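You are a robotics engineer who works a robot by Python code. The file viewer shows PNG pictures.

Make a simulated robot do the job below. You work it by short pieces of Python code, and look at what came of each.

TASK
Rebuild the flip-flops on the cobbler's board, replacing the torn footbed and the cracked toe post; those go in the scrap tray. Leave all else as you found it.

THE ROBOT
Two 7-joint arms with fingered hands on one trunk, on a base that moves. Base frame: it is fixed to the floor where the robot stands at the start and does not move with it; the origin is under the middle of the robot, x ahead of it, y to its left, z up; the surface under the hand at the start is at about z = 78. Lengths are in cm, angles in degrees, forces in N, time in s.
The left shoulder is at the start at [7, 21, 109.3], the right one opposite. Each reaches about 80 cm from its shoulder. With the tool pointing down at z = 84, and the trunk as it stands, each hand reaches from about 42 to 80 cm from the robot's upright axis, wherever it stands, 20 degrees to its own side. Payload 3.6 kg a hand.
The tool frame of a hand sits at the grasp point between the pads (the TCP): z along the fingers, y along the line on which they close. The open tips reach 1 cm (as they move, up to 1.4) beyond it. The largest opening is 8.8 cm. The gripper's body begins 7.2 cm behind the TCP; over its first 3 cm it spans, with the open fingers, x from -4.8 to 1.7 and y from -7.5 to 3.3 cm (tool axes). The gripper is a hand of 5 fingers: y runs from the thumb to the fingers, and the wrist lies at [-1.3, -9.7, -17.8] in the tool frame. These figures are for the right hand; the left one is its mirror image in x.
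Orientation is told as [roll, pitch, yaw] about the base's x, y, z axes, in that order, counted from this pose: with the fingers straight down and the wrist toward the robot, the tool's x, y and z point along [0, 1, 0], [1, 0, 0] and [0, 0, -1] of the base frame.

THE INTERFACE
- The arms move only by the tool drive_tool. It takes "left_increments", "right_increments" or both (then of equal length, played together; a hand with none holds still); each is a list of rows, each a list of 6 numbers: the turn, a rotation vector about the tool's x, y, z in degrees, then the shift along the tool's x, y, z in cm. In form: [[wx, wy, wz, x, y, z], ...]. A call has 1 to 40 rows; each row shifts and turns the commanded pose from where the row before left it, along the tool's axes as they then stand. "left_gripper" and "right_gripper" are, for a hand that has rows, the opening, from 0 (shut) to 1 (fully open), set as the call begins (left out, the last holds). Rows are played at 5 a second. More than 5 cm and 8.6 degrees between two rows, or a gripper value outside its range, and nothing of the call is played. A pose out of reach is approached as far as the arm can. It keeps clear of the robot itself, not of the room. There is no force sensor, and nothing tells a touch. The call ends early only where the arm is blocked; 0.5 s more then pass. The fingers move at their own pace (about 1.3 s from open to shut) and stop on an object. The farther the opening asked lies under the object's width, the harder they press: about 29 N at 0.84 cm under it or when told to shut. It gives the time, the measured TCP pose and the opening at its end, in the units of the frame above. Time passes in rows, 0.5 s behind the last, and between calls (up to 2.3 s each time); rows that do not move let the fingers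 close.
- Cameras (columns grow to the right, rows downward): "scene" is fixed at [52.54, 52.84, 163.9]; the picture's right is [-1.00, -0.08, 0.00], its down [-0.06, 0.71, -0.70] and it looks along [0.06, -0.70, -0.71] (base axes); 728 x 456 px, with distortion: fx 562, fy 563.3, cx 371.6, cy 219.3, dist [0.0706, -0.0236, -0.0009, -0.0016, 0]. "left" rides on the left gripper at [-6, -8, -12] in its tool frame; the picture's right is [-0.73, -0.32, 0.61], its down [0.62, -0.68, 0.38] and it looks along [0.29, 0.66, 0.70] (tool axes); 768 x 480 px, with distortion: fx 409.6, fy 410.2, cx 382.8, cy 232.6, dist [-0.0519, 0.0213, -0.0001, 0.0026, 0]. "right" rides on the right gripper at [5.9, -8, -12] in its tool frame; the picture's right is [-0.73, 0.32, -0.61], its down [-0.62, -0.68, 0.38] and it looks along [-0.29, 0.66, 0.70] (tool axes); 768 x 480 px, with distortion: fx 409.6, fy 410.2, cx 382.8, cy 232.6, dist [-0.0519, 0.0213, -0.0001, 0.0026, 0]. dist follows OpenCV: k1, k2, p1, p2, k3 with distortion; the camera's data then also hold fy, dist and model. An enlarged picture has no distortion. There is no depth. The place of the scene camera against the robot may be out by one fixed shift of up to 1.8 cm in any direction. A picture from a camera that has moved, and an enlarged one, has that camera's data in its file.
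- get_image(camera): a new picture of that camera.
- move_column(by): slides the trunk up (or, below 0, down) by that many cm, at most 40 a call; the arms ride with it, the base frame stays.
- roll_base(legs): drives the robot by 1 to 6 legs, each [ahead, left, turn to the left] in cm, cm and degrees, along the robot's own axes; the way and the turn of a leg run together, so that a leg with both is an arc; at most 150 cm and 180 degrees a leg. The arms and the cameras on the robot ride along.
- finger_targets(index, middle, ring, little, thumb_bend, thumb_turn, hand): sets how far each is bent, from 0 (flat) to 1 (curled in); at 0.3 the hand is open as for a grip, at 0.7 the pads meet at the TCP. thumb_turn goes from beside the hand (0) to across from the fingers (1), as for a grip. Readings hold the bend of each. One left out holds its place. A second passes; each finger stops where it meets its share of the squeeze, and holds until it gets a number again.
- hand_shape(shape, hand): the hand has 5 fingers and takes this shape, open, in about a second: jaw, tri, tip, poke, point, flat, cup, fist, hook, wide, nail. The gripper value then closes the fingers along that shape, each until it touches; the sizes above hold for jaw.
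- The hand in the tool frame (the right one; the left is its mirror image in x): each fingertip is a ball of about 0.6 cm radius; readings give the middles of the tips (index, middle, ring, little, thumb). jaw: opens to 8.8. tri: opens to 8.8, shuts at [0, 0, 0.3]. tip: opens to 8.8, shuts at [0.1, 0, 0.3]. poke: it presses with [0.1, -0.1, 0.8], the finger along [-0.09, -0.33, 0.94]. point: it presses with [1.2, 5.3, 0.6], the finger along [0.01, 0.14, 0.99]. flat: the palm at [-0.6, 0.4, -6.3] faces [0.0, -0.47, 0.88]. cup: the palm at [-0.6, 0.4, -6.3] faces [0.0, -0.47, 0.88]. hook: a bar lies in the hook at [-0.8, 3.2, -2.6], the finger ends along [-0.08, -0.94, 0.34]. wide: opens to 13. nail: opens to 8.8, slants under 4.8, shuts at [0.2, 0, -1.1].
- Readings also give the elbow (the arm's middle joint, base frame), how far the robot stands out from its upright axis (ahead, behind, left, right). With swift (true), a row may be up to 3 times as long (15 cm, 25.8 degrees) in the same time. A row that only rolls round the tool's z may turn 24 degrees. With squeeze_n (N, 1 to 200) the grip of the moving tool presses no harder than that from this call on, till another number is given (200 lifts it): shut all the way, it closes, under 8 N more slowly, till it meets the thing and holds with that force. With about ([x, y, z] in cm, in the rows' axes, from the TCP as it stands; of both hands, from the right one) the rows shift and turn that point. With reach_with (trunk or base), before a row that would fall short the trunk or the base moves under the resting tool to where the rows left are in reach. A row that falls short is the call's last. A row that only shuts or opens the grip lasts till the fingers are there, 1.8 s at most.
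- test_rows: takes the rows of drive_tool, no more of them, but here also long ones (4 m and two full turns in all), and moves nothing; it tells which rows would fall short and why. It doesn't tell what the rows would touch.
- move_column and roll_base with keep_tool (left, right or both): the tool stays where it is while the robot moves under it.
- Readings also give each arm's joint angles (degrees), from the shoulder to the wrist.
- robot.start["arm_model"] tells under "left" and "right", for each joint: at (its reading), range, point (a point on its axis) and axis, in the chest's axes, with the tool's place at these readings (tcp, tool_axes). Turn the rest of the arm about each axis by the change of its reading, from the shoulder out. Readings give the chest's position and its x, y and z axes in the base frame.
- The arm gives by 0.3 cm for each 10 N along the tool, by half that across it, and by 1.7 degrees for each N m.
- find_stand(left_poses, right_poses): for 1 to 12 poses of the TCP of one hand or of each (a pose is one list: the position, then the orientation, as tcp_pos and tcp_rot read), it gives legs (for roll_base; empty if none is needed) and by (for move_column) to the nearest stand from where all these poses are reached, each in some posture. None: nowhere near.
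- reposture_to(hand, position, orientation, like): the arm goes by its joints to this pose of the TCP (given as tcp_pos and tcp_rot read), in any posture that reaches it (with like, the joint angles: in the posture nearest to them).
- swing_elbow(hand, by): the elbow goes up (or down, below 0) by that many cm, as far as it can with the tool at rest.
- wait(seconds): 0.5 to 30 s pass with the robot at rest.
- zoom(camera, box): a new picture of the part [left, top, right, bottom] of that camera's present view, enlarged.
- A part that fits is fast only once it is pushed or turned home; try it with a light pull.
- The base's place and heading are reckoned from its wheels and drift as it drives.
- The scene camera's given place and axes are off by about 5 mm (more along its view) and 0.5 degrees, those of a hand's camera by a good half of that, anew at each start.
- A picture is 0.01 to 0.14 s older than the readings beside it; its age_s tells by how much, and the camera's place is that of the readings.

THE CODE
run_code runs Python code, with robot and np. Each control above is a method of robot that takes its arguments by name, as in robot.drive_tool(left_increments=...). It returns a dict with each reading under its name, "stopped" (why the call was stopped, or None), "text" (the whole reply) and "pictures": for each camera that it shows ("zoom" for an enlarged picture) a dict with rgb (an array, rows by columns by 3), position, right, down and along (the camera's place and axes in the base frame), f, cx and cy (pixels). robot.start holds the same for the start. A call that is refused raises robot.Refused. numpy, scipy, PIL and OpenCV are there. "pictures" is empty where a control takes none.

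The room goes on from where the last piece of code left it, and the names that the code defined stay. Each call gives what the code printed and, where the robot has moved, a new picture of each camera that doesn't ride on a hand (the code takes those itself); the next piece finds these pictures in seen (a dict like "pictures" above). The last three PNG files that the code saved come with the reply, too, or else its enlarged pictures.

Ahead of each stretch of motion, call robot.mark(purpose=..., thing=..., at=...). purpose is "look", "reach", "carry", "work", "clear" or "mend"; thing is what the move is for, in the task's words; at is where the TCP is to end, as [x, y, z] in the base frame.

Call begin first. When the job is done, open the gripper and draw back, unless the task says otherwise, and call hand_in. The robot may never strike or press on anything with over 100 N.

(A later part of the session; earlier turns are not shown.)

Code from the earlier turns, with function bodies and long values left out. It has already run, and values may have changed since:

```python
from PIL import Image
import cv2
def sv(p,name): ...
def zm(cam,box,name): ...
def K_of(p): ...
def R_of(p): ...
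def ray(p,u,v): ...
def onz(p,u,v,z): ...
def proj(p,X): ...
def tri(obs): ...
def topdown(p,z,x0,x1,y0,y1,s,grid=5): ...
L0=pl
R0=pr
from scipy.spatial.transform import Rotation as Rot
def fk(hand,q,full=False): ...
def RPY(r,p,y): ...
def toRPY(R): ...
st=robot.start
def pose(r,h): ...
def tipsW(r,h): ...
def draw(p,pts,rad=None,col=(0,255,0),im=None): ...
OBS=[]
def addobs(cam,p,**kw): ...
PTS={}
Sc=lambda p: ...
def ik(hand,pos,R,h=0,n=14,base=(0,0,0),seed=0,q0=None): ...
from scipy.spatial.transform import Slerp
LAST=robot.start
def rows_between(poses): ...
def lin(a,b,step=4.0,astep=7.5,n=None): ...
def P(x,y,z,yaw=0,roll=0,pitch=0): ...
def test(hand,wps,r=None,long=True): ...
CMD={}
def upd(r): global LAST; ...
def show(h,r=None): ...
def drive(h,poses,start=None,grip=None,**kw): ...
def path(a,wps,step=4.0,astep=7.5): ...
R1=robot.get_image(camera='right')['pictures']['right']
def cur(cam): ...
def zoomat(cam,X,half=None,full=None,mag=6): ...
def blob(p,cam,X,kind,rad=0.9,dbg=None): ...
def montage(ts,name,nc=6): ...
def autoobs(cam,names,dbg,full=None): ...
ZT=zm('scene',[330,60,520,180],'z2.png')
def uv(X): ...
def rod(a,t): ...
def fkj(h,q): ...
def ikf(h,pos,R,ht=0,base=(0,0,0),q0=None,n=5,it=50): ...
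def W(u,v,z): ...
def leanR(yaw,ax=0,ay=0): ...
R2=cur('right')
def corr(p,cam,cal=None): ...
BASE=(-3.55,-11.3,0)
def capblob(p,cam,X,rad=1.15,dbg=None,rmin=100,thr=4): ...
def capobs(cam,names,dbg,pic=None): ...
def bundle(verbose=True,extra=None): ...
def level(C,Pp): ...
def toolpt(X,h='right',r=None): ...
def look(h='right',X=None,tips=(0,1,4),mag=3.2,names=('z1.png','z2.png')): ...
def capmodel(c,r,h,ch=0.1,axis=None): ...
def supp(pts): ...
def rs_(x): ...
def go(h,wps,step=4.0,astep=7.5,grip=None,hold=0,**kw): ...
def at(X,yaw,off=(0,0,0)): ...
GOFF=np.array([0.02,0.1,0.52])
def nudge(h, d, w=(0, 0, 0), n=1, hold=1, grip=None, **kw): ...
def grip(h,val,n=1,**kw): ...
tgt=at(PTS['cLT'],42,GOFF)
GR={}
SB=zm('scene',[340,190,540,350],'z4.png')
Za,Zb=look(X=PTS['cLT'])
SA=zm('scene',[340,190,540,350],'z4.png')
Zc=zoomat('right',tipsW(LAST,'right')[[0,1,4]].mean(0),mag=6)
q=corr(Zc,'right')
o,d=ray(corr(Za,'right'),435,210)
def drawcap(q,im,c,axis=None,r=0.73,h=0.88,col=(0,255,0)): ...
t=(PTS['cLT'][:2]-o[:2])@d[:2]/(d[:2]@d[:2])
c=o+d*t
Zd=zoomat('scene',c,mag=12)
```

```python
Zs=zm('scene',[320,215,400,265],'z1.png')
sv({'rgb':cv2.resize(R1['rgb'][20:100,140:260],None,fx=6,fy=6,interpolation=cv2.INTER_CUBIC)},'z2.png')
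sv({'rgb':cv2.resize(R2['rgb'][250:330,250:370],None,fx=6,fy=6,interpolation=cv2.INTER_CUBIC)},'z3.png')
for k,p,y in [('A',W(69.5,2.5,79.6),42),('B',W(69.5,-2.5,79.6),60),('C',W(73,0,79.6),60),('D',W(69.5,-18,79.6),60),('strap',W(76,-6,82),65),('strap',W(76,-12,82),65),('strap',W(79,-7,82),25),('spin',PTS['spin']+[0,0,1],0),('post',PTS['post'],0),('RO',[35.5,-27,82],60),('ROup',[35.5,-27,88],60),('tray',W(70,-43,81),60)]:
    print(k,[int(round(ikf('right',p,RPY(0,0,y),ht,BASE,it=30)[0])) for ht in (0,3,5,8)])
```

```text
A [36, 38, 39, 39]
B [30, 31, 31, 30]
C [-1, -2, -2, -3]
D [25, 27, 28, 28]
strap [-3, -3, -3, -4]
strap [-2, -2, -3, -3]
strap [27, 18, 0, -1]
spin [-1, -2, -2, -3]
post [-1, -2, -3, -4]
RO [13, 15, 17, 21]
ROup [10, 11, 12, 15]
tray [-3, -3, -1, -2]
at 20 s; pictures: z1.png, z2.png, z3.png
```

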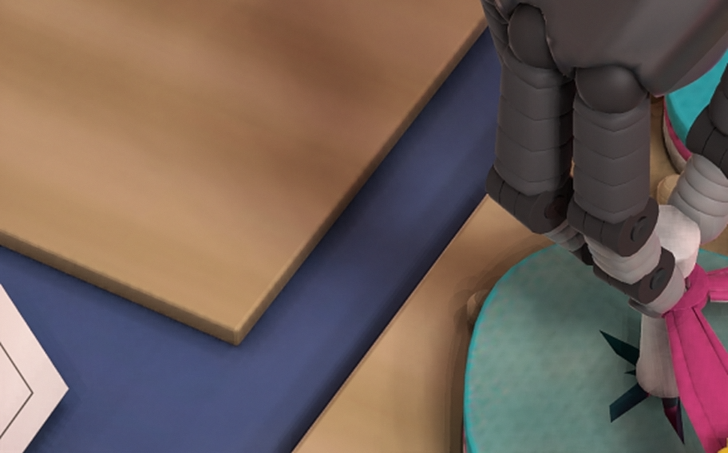

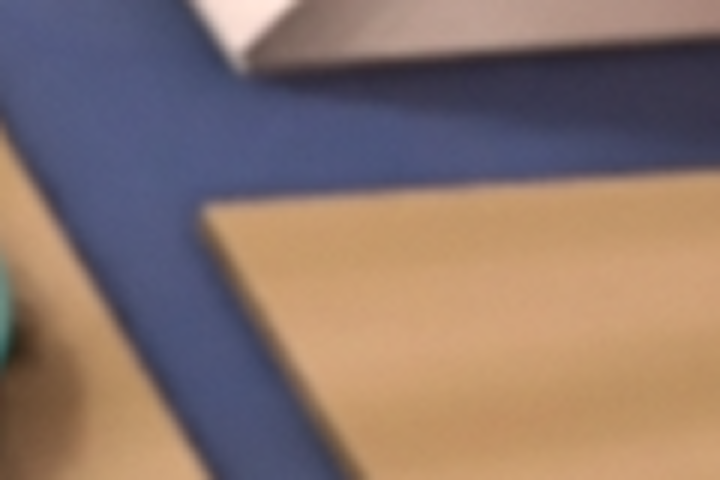

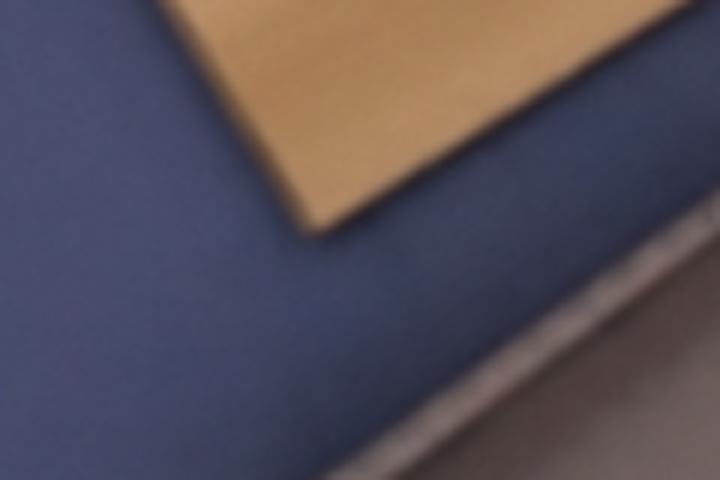

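```python
R1['pre']=True
X1=tri([(Sc(Zs),237,329),(corr(R1,'right'),173.75,54.4)]); X2=tri([(Sc(ZT),384,315),(corr(R2,'right'),302.4,287.9)])
print(X1,uv(X1[0]),X2,uv(X2[0]))
def smooth(a,wps,vmax=4.0,amax=1.5,astep=7.5,rad=2.0,vend=0.5):
    # blended path through waypoints with an eased speed profile; returns poses, one per row
    ps=[a]+list(wps); dense=[a]; 
    for w in wps: dense+=lin(dense[-1],w[:2],0.1,0.3)
    X=np.array([d[0] for d in dense]); Rs=Rot.from_matrix([d[1] for d in dense])
    if rad>0 and len(wps)>1:
        k=int(rad/0.1); Y=X.copy(); n=len(X)
        for i in range(n):
            m=min(k,i,n-1-i); Y[i]=X[i-m:i+m+1].mean(0)
        X=Y
    dl=np.linalg.norm(np.diff(X,axis=0),axis=1); da=np.degrees((Rs[:-1].inv()*Rs[1:]).magnitude())
    s=np.r_[0,np.cumsum(np.maximum(dl,da*vmax/astep)+1e-9)]; L=s[-1]
    v=np.minimum(vmax,np.minimum(np.sqrt(vend**2+2*amax*s),np.sqrt(vend**2+2*amax*0.7*(L-s))))
    t=np.r_[0,np.cumsum(np.diff(s)/(0.5*(v[1:]+v[:-1])))]; n=max(1,int(np.ceil(t[-1])))
    ti=np.linspace(0,t[-1],n+1)[1:]; Xi=np.c_[[np.interp(ti,t,X[:,j]) for j in range(3)]].T; Ri=Slerp(t,Rs)(np.minimum(ti,t[-1])).as_matrix()
    return list(zip(Xi,Ri))
def mv(h,wps,grip=None,hold=0,vmax=4.0,amax=1.5,rad=2.0,vend=0.3,check=True,astep=7.5,**kw):
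    # starts from the measured pose (the arm is at rest), so that offsets do not add up
    a=pose(LAST,h); ps=smooth(a,wps,vmax,amax,astep,rad,vend); ps+=[ps[-1]]*hold
    if check:
        t=robot.test_rows(**{h+'_increments':rows_between([a]+ps)})['text'].split('\n')[0]
        if 'every row' not in t and 'reach_with' not in kw: raise RuntimeError(t)
    return drive(h,ps,start=a,grip=grip,**kw)
ZSP=(X1[0][2]+X2[0][2])/2
spotA=W(69.5,2.5,ZSP+0.44)
p0,Rr=pose(LAST,'right')
robot.mark(purpose='carry',thing='toe cap of the left flip-flop',at=list(spotA+[0,0,0.5]))
mv('right',[(p0+[0,0,2.5],Rr),at(spotA+[0,0,6.5],42,GOFF),at(spotA+[0,0,1.5],42,GOFF)],squeeze_n=8,rad=1.5)
print(LAST['right_fingertips'])
Za,Zb=look(mag=5)
```

```text
(array([ 62.93, -21.58,  78.46]), [0.05, 0.05]) [66.21  6.46 78.46] (array([ 46.59, -58.03,  78.43]), [0.0, 0.0]) [ 66.46 -33.48  78.43]
right t 21.7 [64.05, -26.65, 80.94] [0.2, 0.3, 42.1] w 0.68 q [67.1, 23.7, -79.7, 45.9, 91.8, -42.3, -29.3] chest [-3.34, -11.43, 117.57]
   err [-0.17 -0.02  0.04] [-0.05  0.36  0.1 ]
[[0.8, 0.93, 0.45], [-0.79, 0.66, 0.29], [-2.06, -0.35, -5.42], [-3.1, -0.46, -5.92], [-0.07, -0.86, 0.12]]
at 22 s; pictures: scene, z1.png, z2.png
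```

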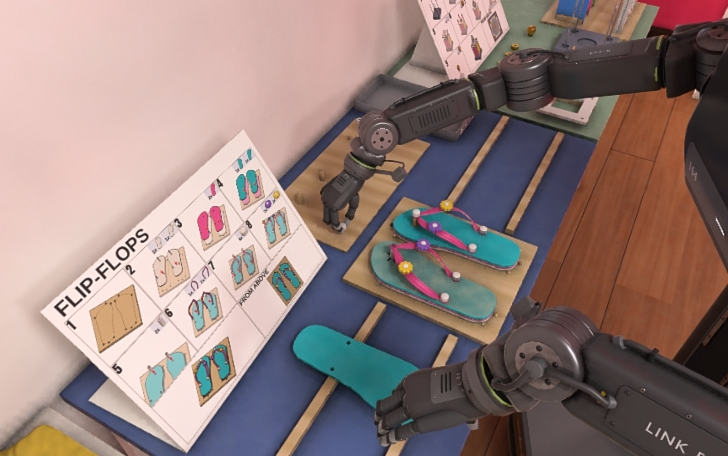

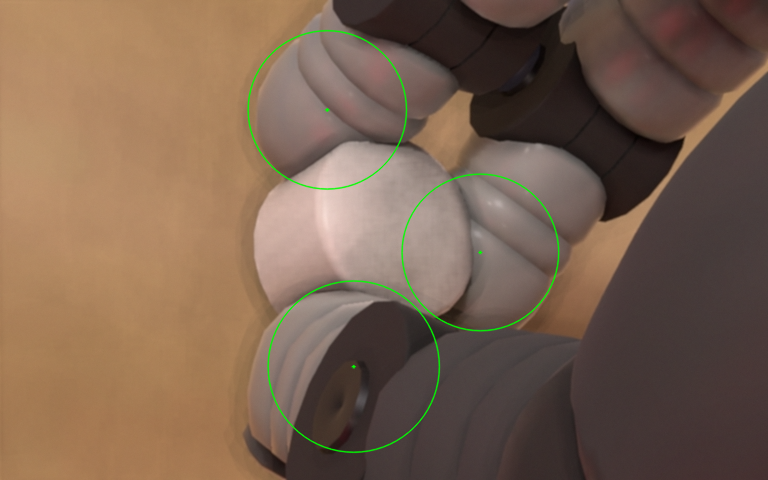

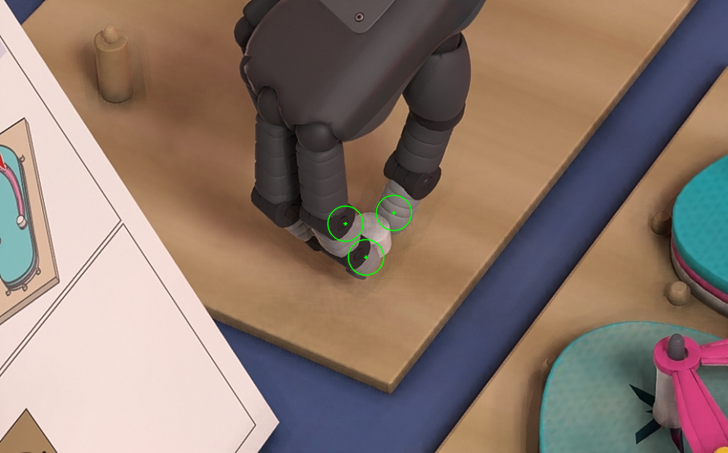

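```python
p0,Rr=pose(LAST,'right')
mv('right',[(np.r_[p0[:2],79.45],Rr)],vmax=0.7,check=False)
print(LAST['right_fingertips'])
Zbefore=zoomat('right',tipsW(LAST,'right')[[0,1,4]].mean(0),mag=5); sv(Zbefore,'z3.png')
robot.mark(purpose='clear',thing='toe cap of the left flip-flop',at=list(spotA+[0,0,6]))
grip('right',0.3)
Za,Zb=look(mag=5)
```

```text
right t 22.9 [64.2, -26.51, 79.66] [0.3, 0.0, 42.0] w 0.67 q [65.8, 21.6, -78.6, 42.1, 92.7, -41.5, -32.2] chest [-3.44, -11.44, 117.53]
   err [0.15 0.14 0.21] [ 0.28 -0.16 -0.1 ]
[[0.8, 0.87, 0.24], [-0.79, 0.55, 0.15], [-2.06, -0.35, -5.42], [-3.1, -0.46, -5.92], [-0.07, -1.0, 0.19]]
right t 24.6 [64.14, -26.47, 79.54] [0.2, 0.1, 42.0] w 3.03 q [65.8, 21.6, -78.6, 42.1, 92.7, -41.5, -32.2] chest [-3.4, -11.44, 117.52]
   err [0.09 0.18 0.09] [ 0.13 -0.15 -0.1 ]
   tips [[0.75, 2.29, 0.27], [-0.67, 1.92, 0.19], [-2.19, -0.59, -4.77], [-2.97, -0.73, -5.29], [0.05, -1.57, 0.17]]
at 25 s; pictures: scene, z3.png, z1.png, z2.png
```

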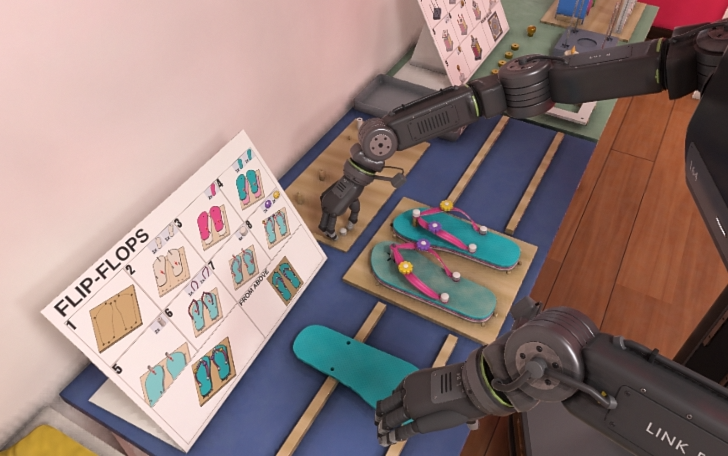

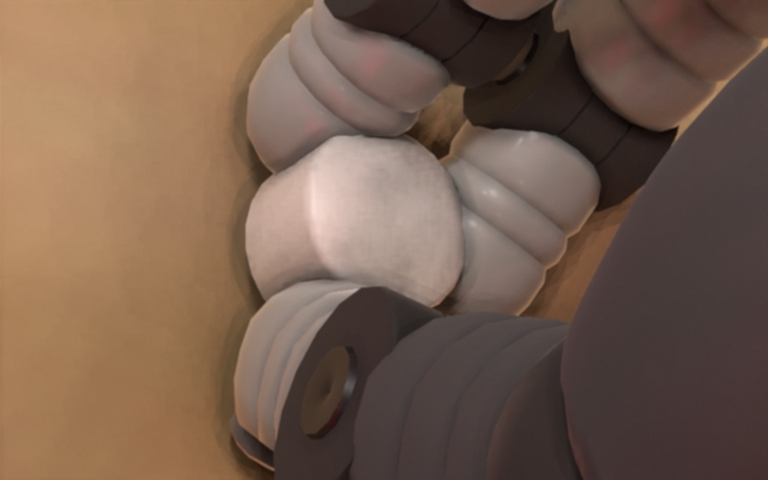

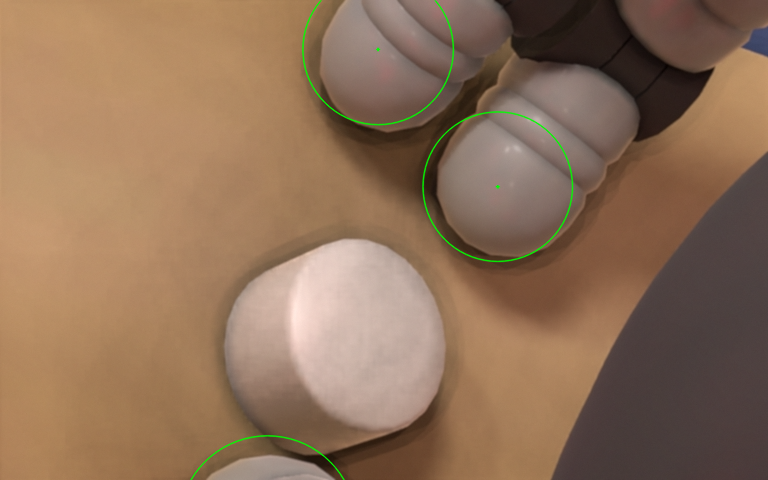

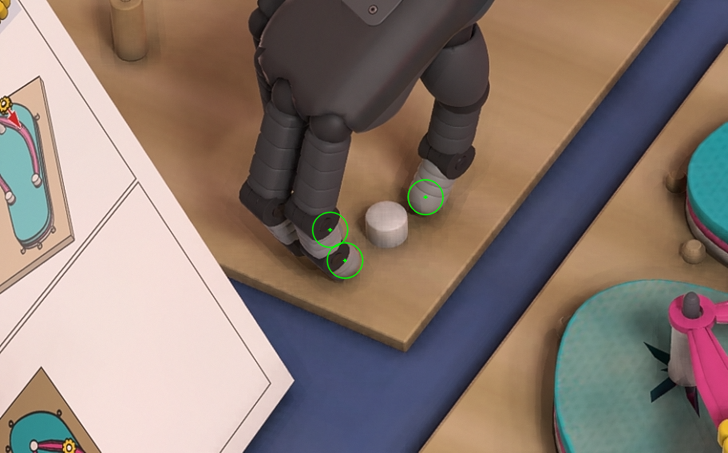

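```python
addobs('scene',Zs,sNL=(237,329)); addobs('right',R1,sNL=(173.75,54.4)); addobs('scene',ZT,sNR=(384,315)); addobs('right',R2,sNR=(302.4,287.9))
dbg=[]
b=capblob(Za,'right',spotA,dbg=dbg,rad=1.0); OBS.append(('cA','right',Za,b[0],b[1]))
b2=capblob(Zb,'scene',spotA,dbg=dbg,rad=1.0); OBS.append(('cA','scene',Zb,b2[0],b2[1])); montage(dbg,'z1.png')
TO=[(Za,tipsW(LAST,'right')[0],385,67),(Za,tipsW(LAST,'right')[1],503,191)]
TS=[(Zb,tipsW(LAST,'right')[4],426,199)]
def level2(C,Pp):
    r=level(C,Pp)+[(Pp['sNL'][2]-78.78)/0.06,(Pp['sNR'][2]-78.78)/0.06,(Pp['cA'][2]-Pp['sNL'][2]-0.44)/0.05]
    for cam,L in (('right',TO),('scene',TS)):
        for z,X,u,v in L:
            q=corr(z,cam,C); r+=list((proj(q,X)[0]-[u,v])*((X-q['position'])@q['along'])/q['f']/0.1)
    return r
bundle(extra=level2)
print(toolpt(PTS['cA']))
```

```text
{'scene': array([0.61, 0.23, 1.02, 0.1 , 0.02, 0.48]), 'left': array([-0.04, -0.26, -0.17, -0.12,  0.09,  0.11]), 'right': array([ 0.01, -0.25,  0.4 , -0.19, -0.02,  0.13]), 'odo': array([ 0.05, -0.16, -0.  ,  0.  ,  0.  ,  0.03])}
rms 0.014 pose noise [0.02 0.03 0.01 0.02 0.03 0.03] sd cal [0.3  0.26 0.24 0.13 0.15 0.1  0.13 0.11 0.12 0.13 0.16 0.13 0.07 0.07 0.09 0.13 0.11 0.11]
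LO [43.67 -9.65 82.22] [0.07 0.07 0.09] s0.02 l0.02
LT [ 53.39 -19.1   84.8 ] [0.07 0.07 0.08] s0.01 l0.01
Lp [ 47.96 -19.03  85.44] [0.07 0.06 0.06] s0.02 l0.01 r0.00 r0.00 r0.00
Ly [ 50.99 -13.21  85.45] [0.07 0.06 0.06] s0.01 l0.03 r0.01 r0.02
RT [ 49.42 -27.87  84.82] [0.07 0.07 0.06] s0.03 r0.03
Rp [ 45.79 -23.87  85.44] [0.07 0.06 0.07] s0.02 r0.01 r0.01 r0.01
Ry [ 43.48 -30.02  85.46] [0.07 0.06 0.06] s0.01 r0.01 r0.01 r0.01
bFR [ 52.15 -37.88  79.32] [0.08 0.08 0.06] s0.03 r0.03
cA [ 64.07 -26.37  79.24] [0.07 0.07 0.06] r0.01 s0.01
cLI [ 41.51 -14.68  81.74] [0.07 0.06 0.07] s0.00 r0.00
cLO [43.68 -9.59 81.74] [0.07 0.06 0.07] s0.00 r0.01 r0.01
cLT [ 53.39 -19.06  84.4 ] [0.07 0.06 0.06] s0.01 r0.01 r0.01
cRT [ 49.42 -27.85  84.41] [0.07 0.07 0.06] r0.01 s0.01
hA [61.92  5.36 80.24] [0.09 0.08 0.07] l0.01 s0.01 l0.01 l0.01 r0.01
hB [59.87  0.24 80.23] [0.08 0.08 0.07] l0.01 s0.01 l0.00 l0.01 r0.00
hT [49.96  9.5  80.22] [0.09 0.08 0.08] l0.02 s0.01 l0.00 l0.01
peg1 [ 74.33 -34.44  81.91] [0.09 0.09 0.07] s0.01 r0.01
peg2 [ 70.77 -42.44  81.94] [0.09 0.09 0.07] s0.01 r0.01 r0.01
post [ 64.24 -62.44  81.5 ] [0.11 0.11 0.08] r0.01 s0.01
sNL [ 62.88 -21.48  78.78] [0.07 0.07 0.05] s0.01 r0.01
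sNR [ 46.58 -57.89  78.74] [0.1  0.09 0.06] s0.01 r0.01
spin [ 66.35 -57.73  79.86] [0.1  0.11 0.08] r0.03 s0.03
[0.12 0.02 0.3 ]
at 25 s; pictures: z1.png
```

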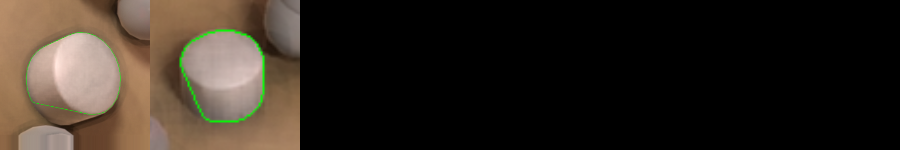

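```python
from scipy.ndimage import map_coordinates
def edges_along(img,pts,nrm,rng,sig=1.0):
    im=cv2.GaussianBlur(cv2.cvtColor(img,cv2.COLOR_RGB2LAB).astype(np.float32),(0,0),sig); im[...,1:]*=2
    ts=np.arange(-rng,rng+.01,0.5); Q=pts[:,None,:]+nrm[:,None,:]*ts[None,:,None]
    v=np.stack([map_coordinates(im[...,c],[Q[...,1],Q[...,0]],order=1,mode='nearest') for c in range(3)],-1)
    return ts,np.linalg.norm(np.gradient(v,axis=1),axis=2)
def contour(q,Q,n=72):
    h=cv2.convexHull(proj(q,Q).astype(np.float32))[:,0].astype(float); h=np.vstack([h,h[:1]])
    s=np.r_[0,np.cumsum(np.linalg.norm(np.diff(h,axis=0),axis=1))]; t=np.linspace(0,s[-1],n,endpoint=False)
    pts=np.c_[np.interp(t,s,h[:,0]),np.interp(t,s,h[:,1])]; tg=np.roll(pts,-1,0)-np.roll(pts,1,0); nr=np.c_[tg[:,1],-tg[:,0]]; nr/=np.linalg.norm(nr,axis=1)[:,None]
    if ((pts-pts.mean(0))*nr).sum()<0: nr=-nr
    return pts,nr
def edgefit(p,cam,X,model=None,search=0.35,dbg=None,scales=(1.0,)):
    model=model or (lambda c:capmodel(c,0.72,0.9,0.07))
    q=corr(p,cam); X=np.array(X,float); k=q['f']/((X-q['position'])@q['along']); c0=proj(q,X)[0]
    pts,nr=contour(q,model(X))
    im=cv2.GaussianBlur(cv2.cvtColor(p['rgb'],cv2.COLOR_RGB2LAB).astype(np.float32),(0,0),max(1,0.012*k)); im[...,1:]*=2
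    gx=cv2.Sobel(im,cv2.CV_32F,1,0)/8; gy=cv2.Sobel(im,cv2.CV_32F,0,1)/8; sat=5/max(1,0.012*k)
    def score(d,s):
        Pn=c0+(pts-c0)*s+d; g=0
        for c in range(3): g=g+(map_coordinates(gx[...,c],[Pn[:,1],Pn[:,0]],order=1)*nr[:,0]+map_coordinates(gy[...,c],[Pn[:,1],Pn[:,0]],order=1)*nr[:,1])**2
        g=np.sqrt(g); return (g/(g+sat)).mean()
    stp=max(1,0.025*k); gr=np.arange(-search*k,search*k+.1,stp)
    best=max(((score(np.array([a,b]),s),a,b,s) for a in gr for b in gr for s in scales))
    from scipy.optimize import minimize
    x0=np.array([best[1],best[2],best[3]*50]); r=minimize(lambda x:-score(x[:2],x[2]/50),x0,method='Nelder-Mead',options=dict(initial_simplex=np.vstack([x0,x0+np.eye(3)*stp*0.7]),xatol=.02,fatol=1e-5))
    d,s=r.x[:2],r.x[2]/50
    if dbg is not None:
        o=np.ascontiguousarray(p['rgb'].copy()); sz=int(np.abs(pts-c0).max()*1.35); t=cv2.resize(cv2.getRectSubPix(o,(2*sz,2*sz),tuple(c0+d)),(240,240),interpolation=cv2.INTER_CUBIC)
        for a in (pts-c0)*s*120/sz+119.5: cv2.circle(t,(int(a[0]*16),int(a[1]*16)),14,(0,255,0),-1,cv2.LINE_AA,4)
        dbg.append(t)
    return (c0+d)[0],(c0+d)[1],s,-r.fun
OBS[:]=[o for o in OBS if o[0]!='cA']
dbg=[]
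for cam,z in (('right',Za),('scene',Zb)):
    e=edgefit(z,cam,PTS['cA'],dbg=dbg); print(e); OBS.append(('cA',cam,z,e[0],e[1]))
e=edgefit(Zbefore,'right',PTS['cA'],dbg=dbg); print(e)
montage(dbg,'z1.png',3); bundle(False,level2); print(PTS['cA'],toolpt(PTS['cA']),PTS['cLO'],PTS['cLI'])
ZW=zm('scene',[365,195,505,320],'z3.png')
Image.fromarray(topdown(Sc(ZW),81.3,30,58,-34,-4,28,2)).save('z2.png')
```

```text
(np.float64(337.7971215166132), np.float64(345.23746317716524), np.float64(0.9855723009277016), np.float64(0.7542121790952028))
(np.float64(386.06118553883067), np.float64(223.38398437299992), np.float64(0.9909527145652445), np.float64(0.7233905245332326))
(np.float64(359.8881354085899), np.float64(238.70942664489064), np.float64(0.9962804996878883), np.float64(0.5019789712305849))
{'scene': array([ 0.57,  0.23,  1.04,  0.1 , -0.  ,  0.49]), 'left': array([-0.03, -0.26, -0.17, -0.12,  0.07,  0.11]), 'right': array([ 0.02, -0.27,  0.39, -0.15, -0.01,  0.14]), 'odo': array([ 0.05, -0.16, -0.  ,  0.  ,  0.  ,  0.03])}
rms 0.013 pose noise [0.02 0.02 0.   0.02 0.03 0.03] sd cal [0.3  0.26 0.24 0.13 0.15 0.1  0.13 0.11 0.12 0.13 0.16 0.13 0.07 0.07 0.09 0.12 0.11 0.11]
[ 64.11 -26.41  79.22] [0.07 0.02 0.32] [43.67 -9.6  81.74] [ 41.5  -14.69  81.75]
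at 25 s; pictures: z1.png, z3.png, z2.png
```

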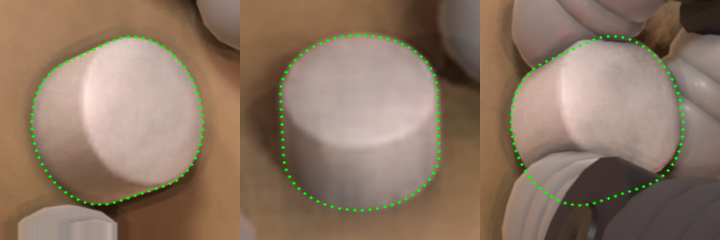

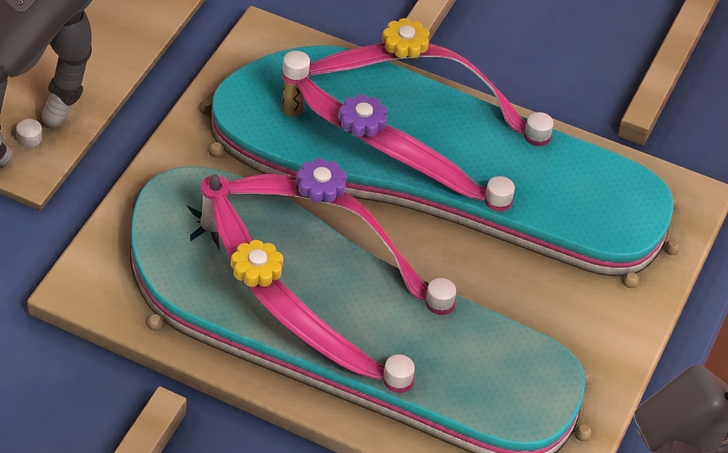

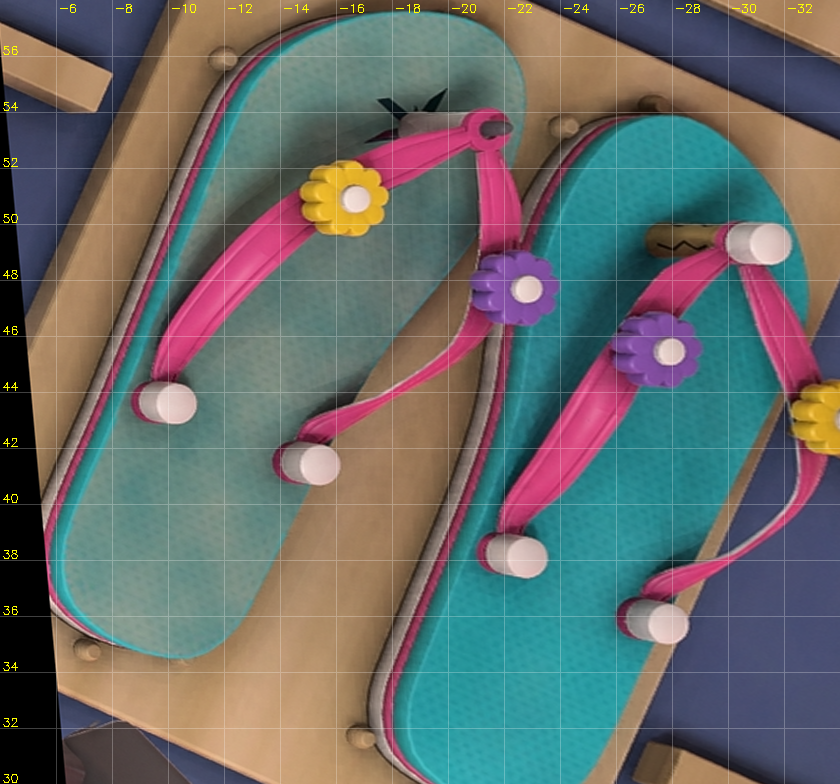

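```python
GOFF=np.array([0.05,0.05,0.42])
def up(h,dz): p,R=pose(LAST,h); return (p+[0,0,dz],R)
def approach(X,yaw,zclear=89,off=None,h='right',pre=2.0,grip=0.33,lift=None,**kw):
    off=GOFF if off is None else off; p,R=pose(LAST,h); g=at(X,yaw,off)
    wps=[(np.r_[p[:2],max(p[2]+2.5,lift or zclear-2)],R),(np.r_[(p[:2]+g[0][:2])/2,zclear+0.7],Slerp([0,1],Rot.from_matrix([R,g[1]]))(0.55).as_matrix()),(np.r_[g[0][:2],max(g[0][2]+3.5,zclear-1)],g[1]),g]
    return mv(h,wps,grip=grip,rad=2.0,vend=0.15,amax=1.3,**kw)
def capin(X,cam='right',dbg=None,z=None,mag=5,search=0.35):
    # ray to the cap, cut with the known height
    zz=zoomat(cam,X,mag=mag); e=edgefit(zz,cam,X,dbg=dbg,search=search); return onz(corr(zz,cam),e[0],e[1],X[2] if z is None else z),e,zz
robot.mark(purpose='reach',thing='outer side cap of the left flip-flop',at=list(PTS['cLO']+[0,0,0.42]))
approach(PTS['cLO'],65)
dbg=[];X,e,zz=capin(PTS['cLO'],dbg=dbg); print(X,e,toolpt(X),LAST['right_fingertips'])
Za,Zb=look(X=PTS['cLO']); montage(dbg,'z3.png',1)
```

```text
right t 27.9 [43.67, -9.69, 82.11] [-0.1, 0.3, 65.1] w 2.66 q [68.5, 29.9, -94.6, 99.1, 62.0, -41.8, 10.7] chest [-3.31, -11.38, 117.36]
   err [-0.03 -0.03 -0.05] [-0.31  0.04  0.1 ]
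[43.79 -9.67 81.74] (np.float64(402.13664195687596), np.float64(252.96496689726433), np.float64(0.9929916209771915), np.float64(0.8081262585144076)) [-0.1   0.07  0.37] [[0.87, 2.01, 0.35], [-0.66, 2.02, 0.31], [-2.07, -0.59, -4.68], [-3.08, -0.77, -5.16], [0.02, -2.12, 0.33]]
at 28 s; pictures: scene, z1.png, z2.png, z3.png
```

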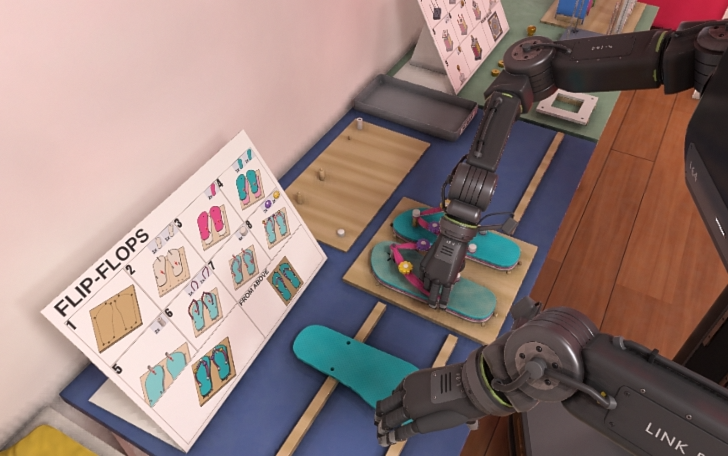

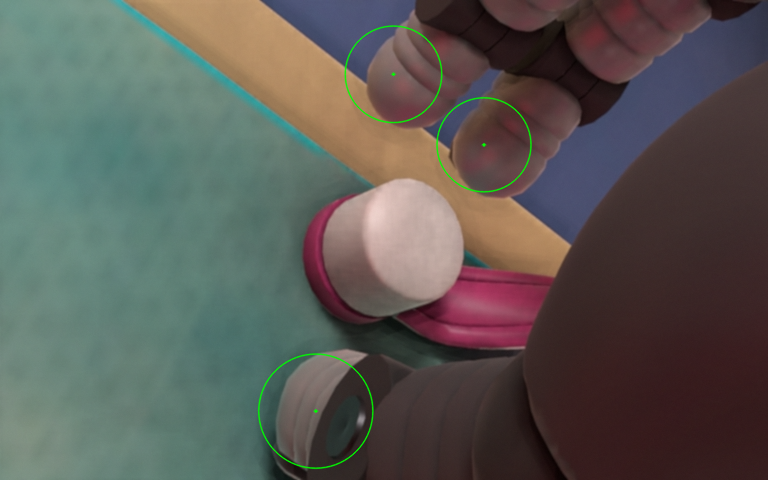

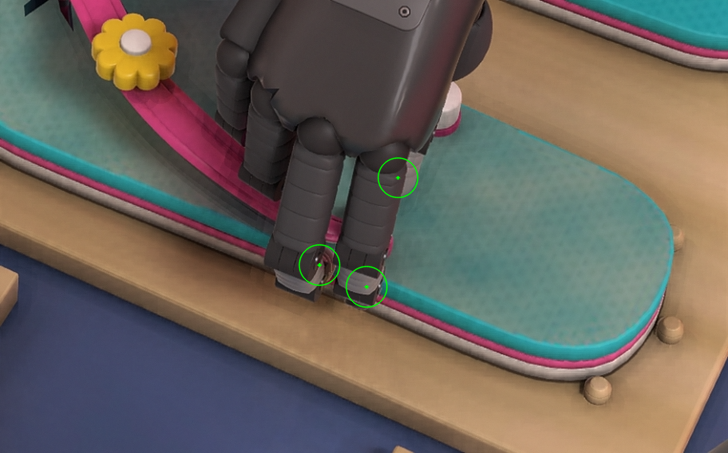

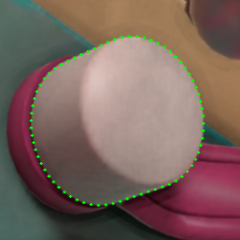

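```python
def pull(name,thing,sq=10,dz=1.5,h='right'):
    p,R=pose(LAST,h)
    robot.mark(purpose='work',thing=thing,at=list(p+[0,0,dz]))
    GR[name]=dict(open=LAST)
    grip(h,0,squeeze_n=sq); GR[name].update(r=LAST,pic=zoomat(h,p+R@GOFF,mag=5))
    nudge(h,[0,0,dz],n=4,hold=0); print('   tips',LAST[h+'_fingertips'])
OBS.append(('cLO','right',zz,e[0],e[1]))
pull('LO','outer side cap of the left flip-flop')
Za,Zb=look(X=PTS['cLO']+[0,0,0.8])
```

```text
right t 29.3 [43.67, -9.73, 82.11] [-0.2, 0.3, 65.1] w 0.37 q [68.5, 29.9, -94.6, 99.2, 61.9, -41.8, 10.8] chest [-3.32, -11.41, 117.35]
   err [-0.03 -0.07 -0.05] [-0.36 -0.05  0.1 ]
   tips [[0.77, 0.91, 0.3], [-0.79, 0.82, 0.31], [-2.11, -0.68, -4.88], [-3.04, -0.67, -5.39], [-0.06, -0.99, 0.32]]
right t 30.6 [43.76, -9.58, 83.37] [-0.2, 0.3, 65.1] w 0.2 q [69.7, 30.2, -93.8, 100.7, 62.7, -43.4, 11.4] chest [-3.29, -11.37, 117.36]
   err [ 0.06  0.08 -0.29] [-0.36 -0.05  0.1 ]
   tips [[0.84, 0.83, 0.44], [-0.79, 0.82, 0.31], [-2.1, -0.47, -5.44], [-3.18, -0.53, -5.89], [-0.07, -0.9, 0.28]]
at 31 s; pictures: scene, z1.png, z2.png
```

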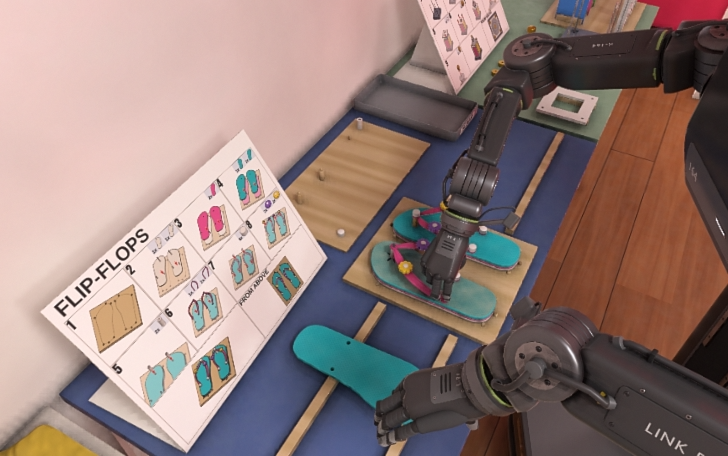

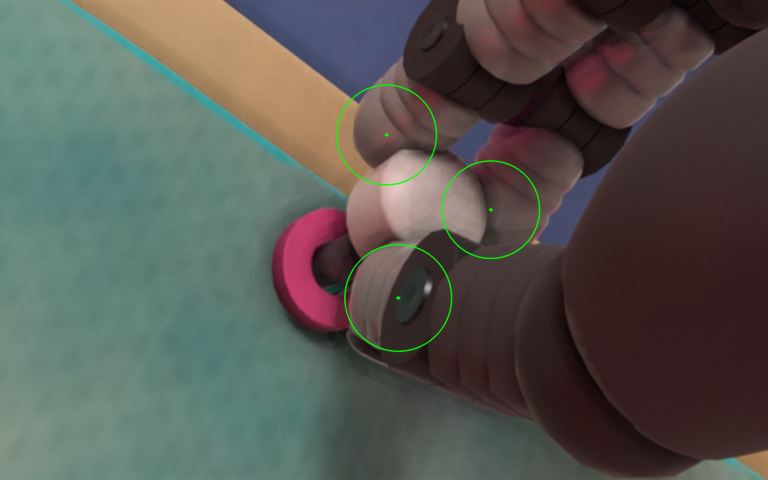

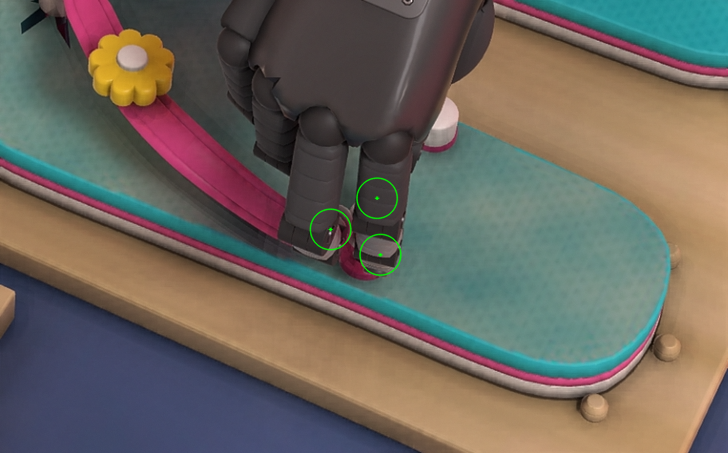

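```python
def park(spot,thing,yaw=42,zclear=88.5,zrel=79.82,h='right'):
    p,R=pose(LAST,h); g=at(spot,yaw,GOFF); g=(np.r_[g[0][:2],zrel],g[1])
    robot.mark(purpose='carry',thing=thing,at=list(g[0]))
    sl=Slerp([0,1],Rot.from_matrix([R,g[1]]))
    wps=[(np.r_[p[:2],zclear-1.0],R),(np.r_[p[:2]*.5+g[0][:2]*.5,zclear+0.3],sl(0.6).as_matrix()),(np.r_[g[0][:2],zrel+5.5],g[1]),g]
    mv(h,wps,rad=2.0,vend=0.12,amax=1.3)
    print('   tips',LAST[h+'_fingertips'])
def release(thing,val=0.31,h='right'):
    p,R=pose(LAST,h); robot.mark(purpose='clear',thing=thing,at=list(p+[0,0,3])); grip(h,val)
def measure(name,X,cams=('right','scene'),dbg=None,model=None,add=True,search=0.35):
    ob=[]
    for cam in cams:
        z=zoomat(cam,X,mag=5 if cam!='scene' else 6); e=edgefit(z,cam,X,dbg=dbg,model=model,search=search); ob.append((corr(z,cam),e[0],e[1])); print('   ',cam,np.round(e,2),onz(*ob[-1],X[2]))
        if add: OBS.append((name,cam,z,e[0],e[1]))
    if len(ob)>1: Y,er=tri(ob); print('   tri',Y,er)
    PTS[name]=onz(*ob[0],X[2]); return PTS[name]
spotB=W(69.5,-2.5,79.22)
park(spotB,'outer side cap of the left flip-flop')
release('outer side cap of the left flip-flop')
dbg=[]; measure('cB',spotB,dbg=dbg); print(toolpt(PTS['cB'])); montage(dbg,'z1.png',2)
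```

```text
right t 33.6 [62.22, -31.32, 79.89] [-0.1, 0.1, 41.9] w 0.14 q [65.6, 32.0, -81.3, 52.9, 95.0, -40.4, -31.5] chest [-3.48, -11.43, 117.62]
   err [ 0.02 -0.15  0.07] [-0.14  0.01 -0.1 ]
   tips [[0.81, 0.92, 0.37], [-0.73, 0.69, 0.32], [-2.06, -0.42, -5.59], [-3.08, -0.48, -5.9], [-0.07, -0.9, 0.28]]
right t 35.2 [62.2, -31.34, 79.88] [-0.1, 0.1, 41.9] w 2.88 q [65.6, 32.0, -81.4, 53.0, 94.9, -40.3, -31.3] chest [-3.5, -11.44, 117.62]
   err [-0.   -0.17  0.06] [-0.14  0.01 -0.1 ]
   tips [[0.63, 1.91, 0.26], [-0.71, 1.87, 0.29], [-2.1, -0.54, -4.84], [-2.95, -0.7, -5.17], [0.02, -2.1, 0.21]]
    right [334.33 239.42   1.     0.75] [ 61.73 -30.97  79.22]
    scene [374.28 237.07   0.99   0.7 ] [ 61.89 -30.88  79.22]
   tri [ 61.87 -30.97  79.09] [0.04, 0.04]
[ 0.59 -0.1   0.66]
at 35 s; pictures: scene, z1.png
```

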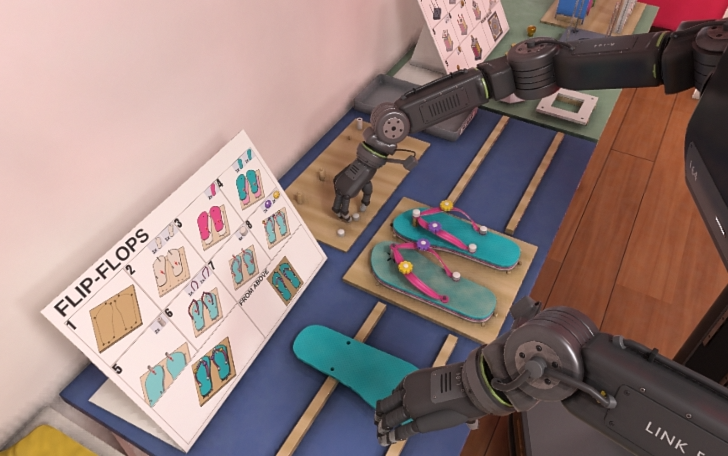

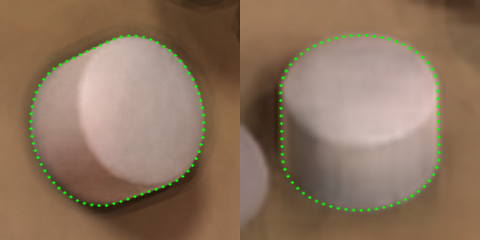

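```python
robot.mark(purpose='reach',thing='inner side cap of the left flip-flop',at=list(PTS['cLI']+[0,0,0.42]))
approach(PTS['cLI'],55)
dbg=[];X,e,zz=capin(PTS['cLI'],dbg=dbg); print(X,e,toolpt(X),LAST['right_fingertips'])
OBS.append(('cLI','right',zz,e[0],e[1]))
Za,Zb=look(X=PTS['cLI'])
```

```text
right t 38.6 [41.58, -14.96, 82.28] [0.2, 0.0, 55.0] w 3.01 q [65.9, 40.4, -94.3, 110.9, 49.1, -43.9, 27.0] chest [-3.4, -11.37, 117.6]
   err [ 0.06 -0.2   0.11] [ 0.11  0.16 -0.  ]
[ 41.43 -14.85  81.75] (np.float64(383.06090262863705), np.float64(261.5353265500843), np.float64(1.0050247219086867), np.float64(0.8506012840523894)) [0.19 0.01 0.53] [[0.79, 2.05, 0.28], [-0.79, 1.98, 0.3], [-2.11, -0.6, -4.68], [-2.95, -0.7, -5.17], [0.02, -2.1, 0.21]]
at 39 s; pictures: scene, z1.png, z2.png
```

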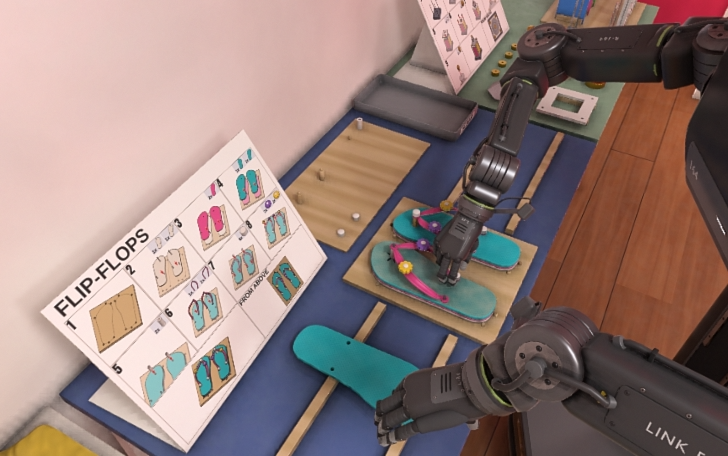

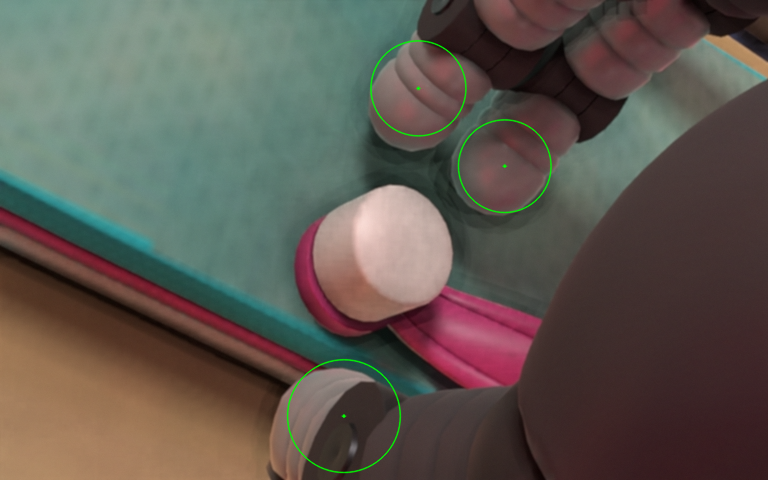

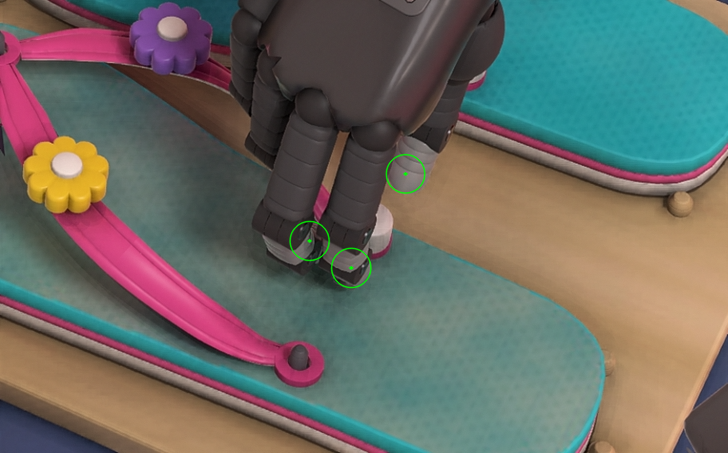

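```python
for p_,r_ in [(zz,LAST),(GR['LO']['pic'],GR['LO']['r']),(GR['LT']['pic'],GR['LT']['r']),(R0,st)]:
    pp,R=pose(r_,'right'); print((p_['position']-pp)@R,np.round((R_of(p_)@R).ravel()*100,2))
pull('LI','inner side cap of the left flip-flop',sq=8)
Za,Zb=look(X=PTS['cLI']+[0,0,0.8])
```

```text
[  6.1   -8.11 -11.93] [-72.51  32.08 -60.94 -62.34 -68.19  38.26 -29.27  65.73  69.44]
[  5.78  -7.89 -11.91] [-72.73  32.11 -60.67 -62.26 -68.08  38.59 -28.91  65.84  69.5 ]
[  6.02  -7.81 -12.  ] [-72.68  32.56 -60.48 -62.39 -68.12  38.29 -28.73  65.57  69.82]
[  6.13  -8.08 -12.02] [-72.66  32.18 -60.7  -62.32 -68.08  38.5  -28.93  65.8   69.52]
right t 40.6 [41.59, -14.95, 82.14] [0.1, 0.0, 55.0] w 0.67 q [65.9, 40.4, -94.3, 110.8, 49.1, -43.9, 27.0] chest [-3.37, -11.36, 117.6]
   err [ 0.07 -0.19 -0.03] [ 0.06  0.08 -0.  ]
   tips [[0.7, 1.23, 0.33], [-0.73, 0.83, 0.46], [-2.11, -0.56, -5.09], [-3.02, -0.71, -5.63], [0.05, -1.06, 0.22]]
right t 42.2 [41.39, -14.94, 83.82] [0.2, 0.0, 55.0] w 0.0 q [67.3, 41.0, -93.4, 112.7, 50.6, -45.7, 27.1] chest [-3.41, -11.38, 117.6]
   err [-0.13 -0.18  0.15] [ 0.11  0.16 -0.  ]
   tips [[0.82, 0.54, 0.24], [-0.77, 0.18, 0.29], [-2.12, -0.56, -4.69], [-2.96, -0.75, -5.28], [0.06, -0.37, 0.19]]
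at 42 s; pictures: scene, z1.png, z2.png
```

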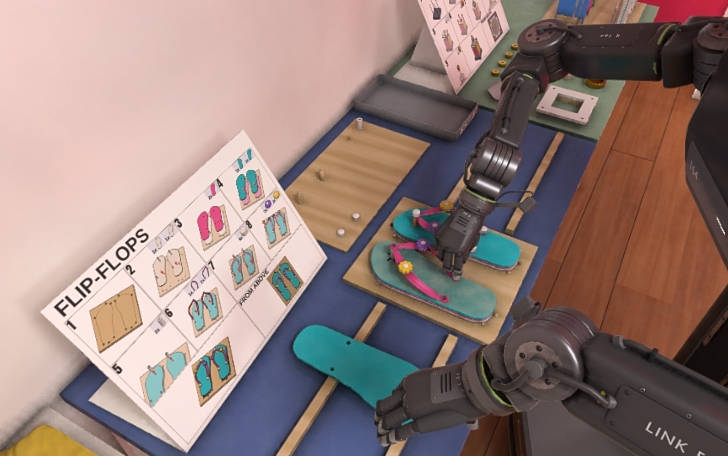

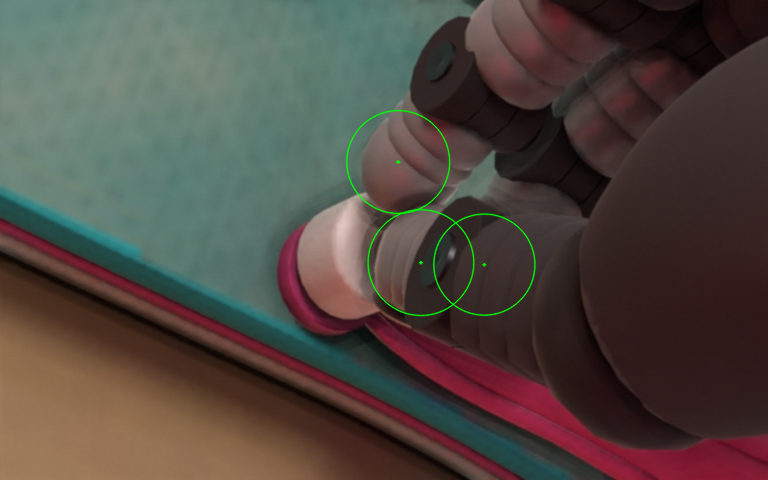

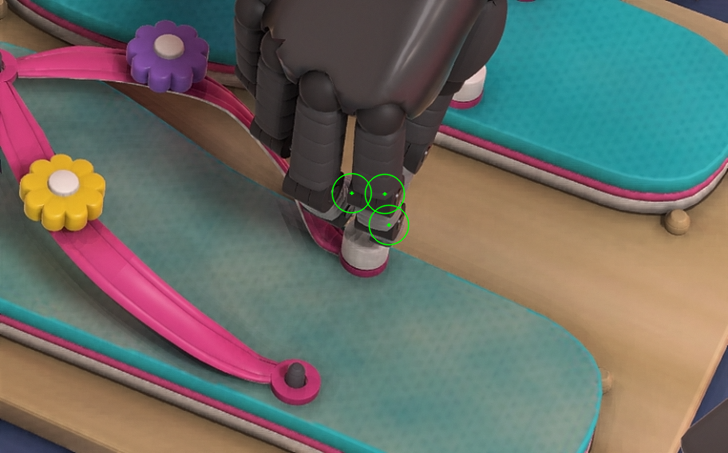

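```python
CM={}
M=np.array([[-72.66,32.18,-60.7],[-62.32,-68.1,38.45],[-28.95,65.76,69.55]])/100; Uu,_,Vt=np.linalg.svd(M); CM['right']=(np.array([5.95,-8,-12.]),Uu@Vt)
pp,R=pose(st,'left'); M=R_of(L0)@R; print(M,(L0['position']-pp)@R); Uu,_,Vt=np.linalg.svd(M); CM['left']=(np.array([-5.97,-8,-12.]),Uu@Vt)
def camtool(p,h='right'):
    Rc=R_of(p); Uu,_,Vt=np.linalg.svd(Rc); R=(Uu@Vt).T@CM[h][1]; return np.array(p['position'])-R@CM[h][0],R
def intool(X,p,h='right'):
    a,R=camtool(p,h); return (np.array(X)-a)@R
def cap3(p,X,h='right',dbg=None,model=None,search=0.35,s0=0.996):
    e=edgefit(p,h,X,dbg=dbg,model=model,search=search); q=corr(p,h); o,d=ray(q,e[0],e[1])
    dep=((X-q['position'])@q['along'])*s0/e[2]; Y=o+d*dep/(d@q['along']); return Y,intool(Y,p,h),e
for n in ('cLO','cLI','cA','cB'):
    for o in OBS:
        if o[0]==n and o[1]=='right' and np.linalg.norm(o[2]['position']-PTS[n])<18:
            Y,T,e=cap3(o[2],PTS[n]); print(n,Y,PTS[n],'tool',T,np.round(e,3))
def look(h='right',X=None,tips=(0,1,4),mag=3.2,names=('z1.png','z2.png'),mark=True):
    T=tipsW(LAST,h)[list(tips)]; X=T.mean(0) if X is None else np.array(X)
    a=zoomat(h,X,mag=mag); b=zoomat('scene',X,mag=6)
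    sv(a,names[0]); sv(b,names[1]); return a,b
```

```text
[[-0.73 -0.32  0.61]
 [ 0.62 -0.68  0.38]
 [ 0.29  0.66  0.7 ]] [ -6.01  -8.03 -12.11]
cLO [43.8  -9.67 81.73] [43.67 -9.6  81.74] tool [ 0.04 -0.04  0.29] [402.14 252.97   0.99   0.81]
cLI [ 41.41 -14.85  81.78] [ 41.5  -14.69  81.75] tool [0.1  0.11 0.45] [383.06 261.54   1.     0.85]
cA [ 64.19 -26.4   79.14] [ 64.11 -26.41  79.22] tool [-0.03 -0.12  0.41] [337.78 345.23   0.99   0.75]
cB [ 61.89 -30.95  79.  ] [ 61.73 -30.97  79.22] tool [ 0.43 -0.04  0.81] [334.31 239.45   0.98   0.75]
at 42 s; pictures: none, as the robot has not moved
```

```python
robot.mark(purpose='mend',thing='inner side cap of the left flip-flop',at=list(PTS['cLI']+[0,0,0.3]))
R=CMD['right'][1]
nudge('right',R@np.array([0.05,0.08,1.67]),n=5,hold=0,grip=0.33)
zz=zoomat('right',PTS['cLI'],mag=5); Y,T,e=cap3(zz,PTS['cLI']); print(Y,T,e)
GT=np.array([0.04,0.02,0.28])
if np.abs(T-GT).max()<0.16:
    pull('LI','inner side cap of the left flip-flop',sq=14)
Za,Zb=look(X=PTS['cLI']+[0,0,0.8])
```

```text
right t 43.7 [41.38, -14.6, 82.2] [0.2, 0.0, 55.0] w 2.93 q [65.3, 40.1, -93.8, 110.9, 48.5, -44.4, 27.3] chest [-3.39, -11.37, 117.6]
   err [-0.14  0.06  0.2 ] [ 0.11  0.16 -0.  ]
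[ 41.62 -14.67  81.86] [-0.17 -0.02  0.28] (np.float64(409.6538971597316), np.float64(234.89536614194986), np.float64(0.9962379966784337), np.float64(0.8586062691134101))
at 44 s; pictures: scene, z1.png, z2.png
```

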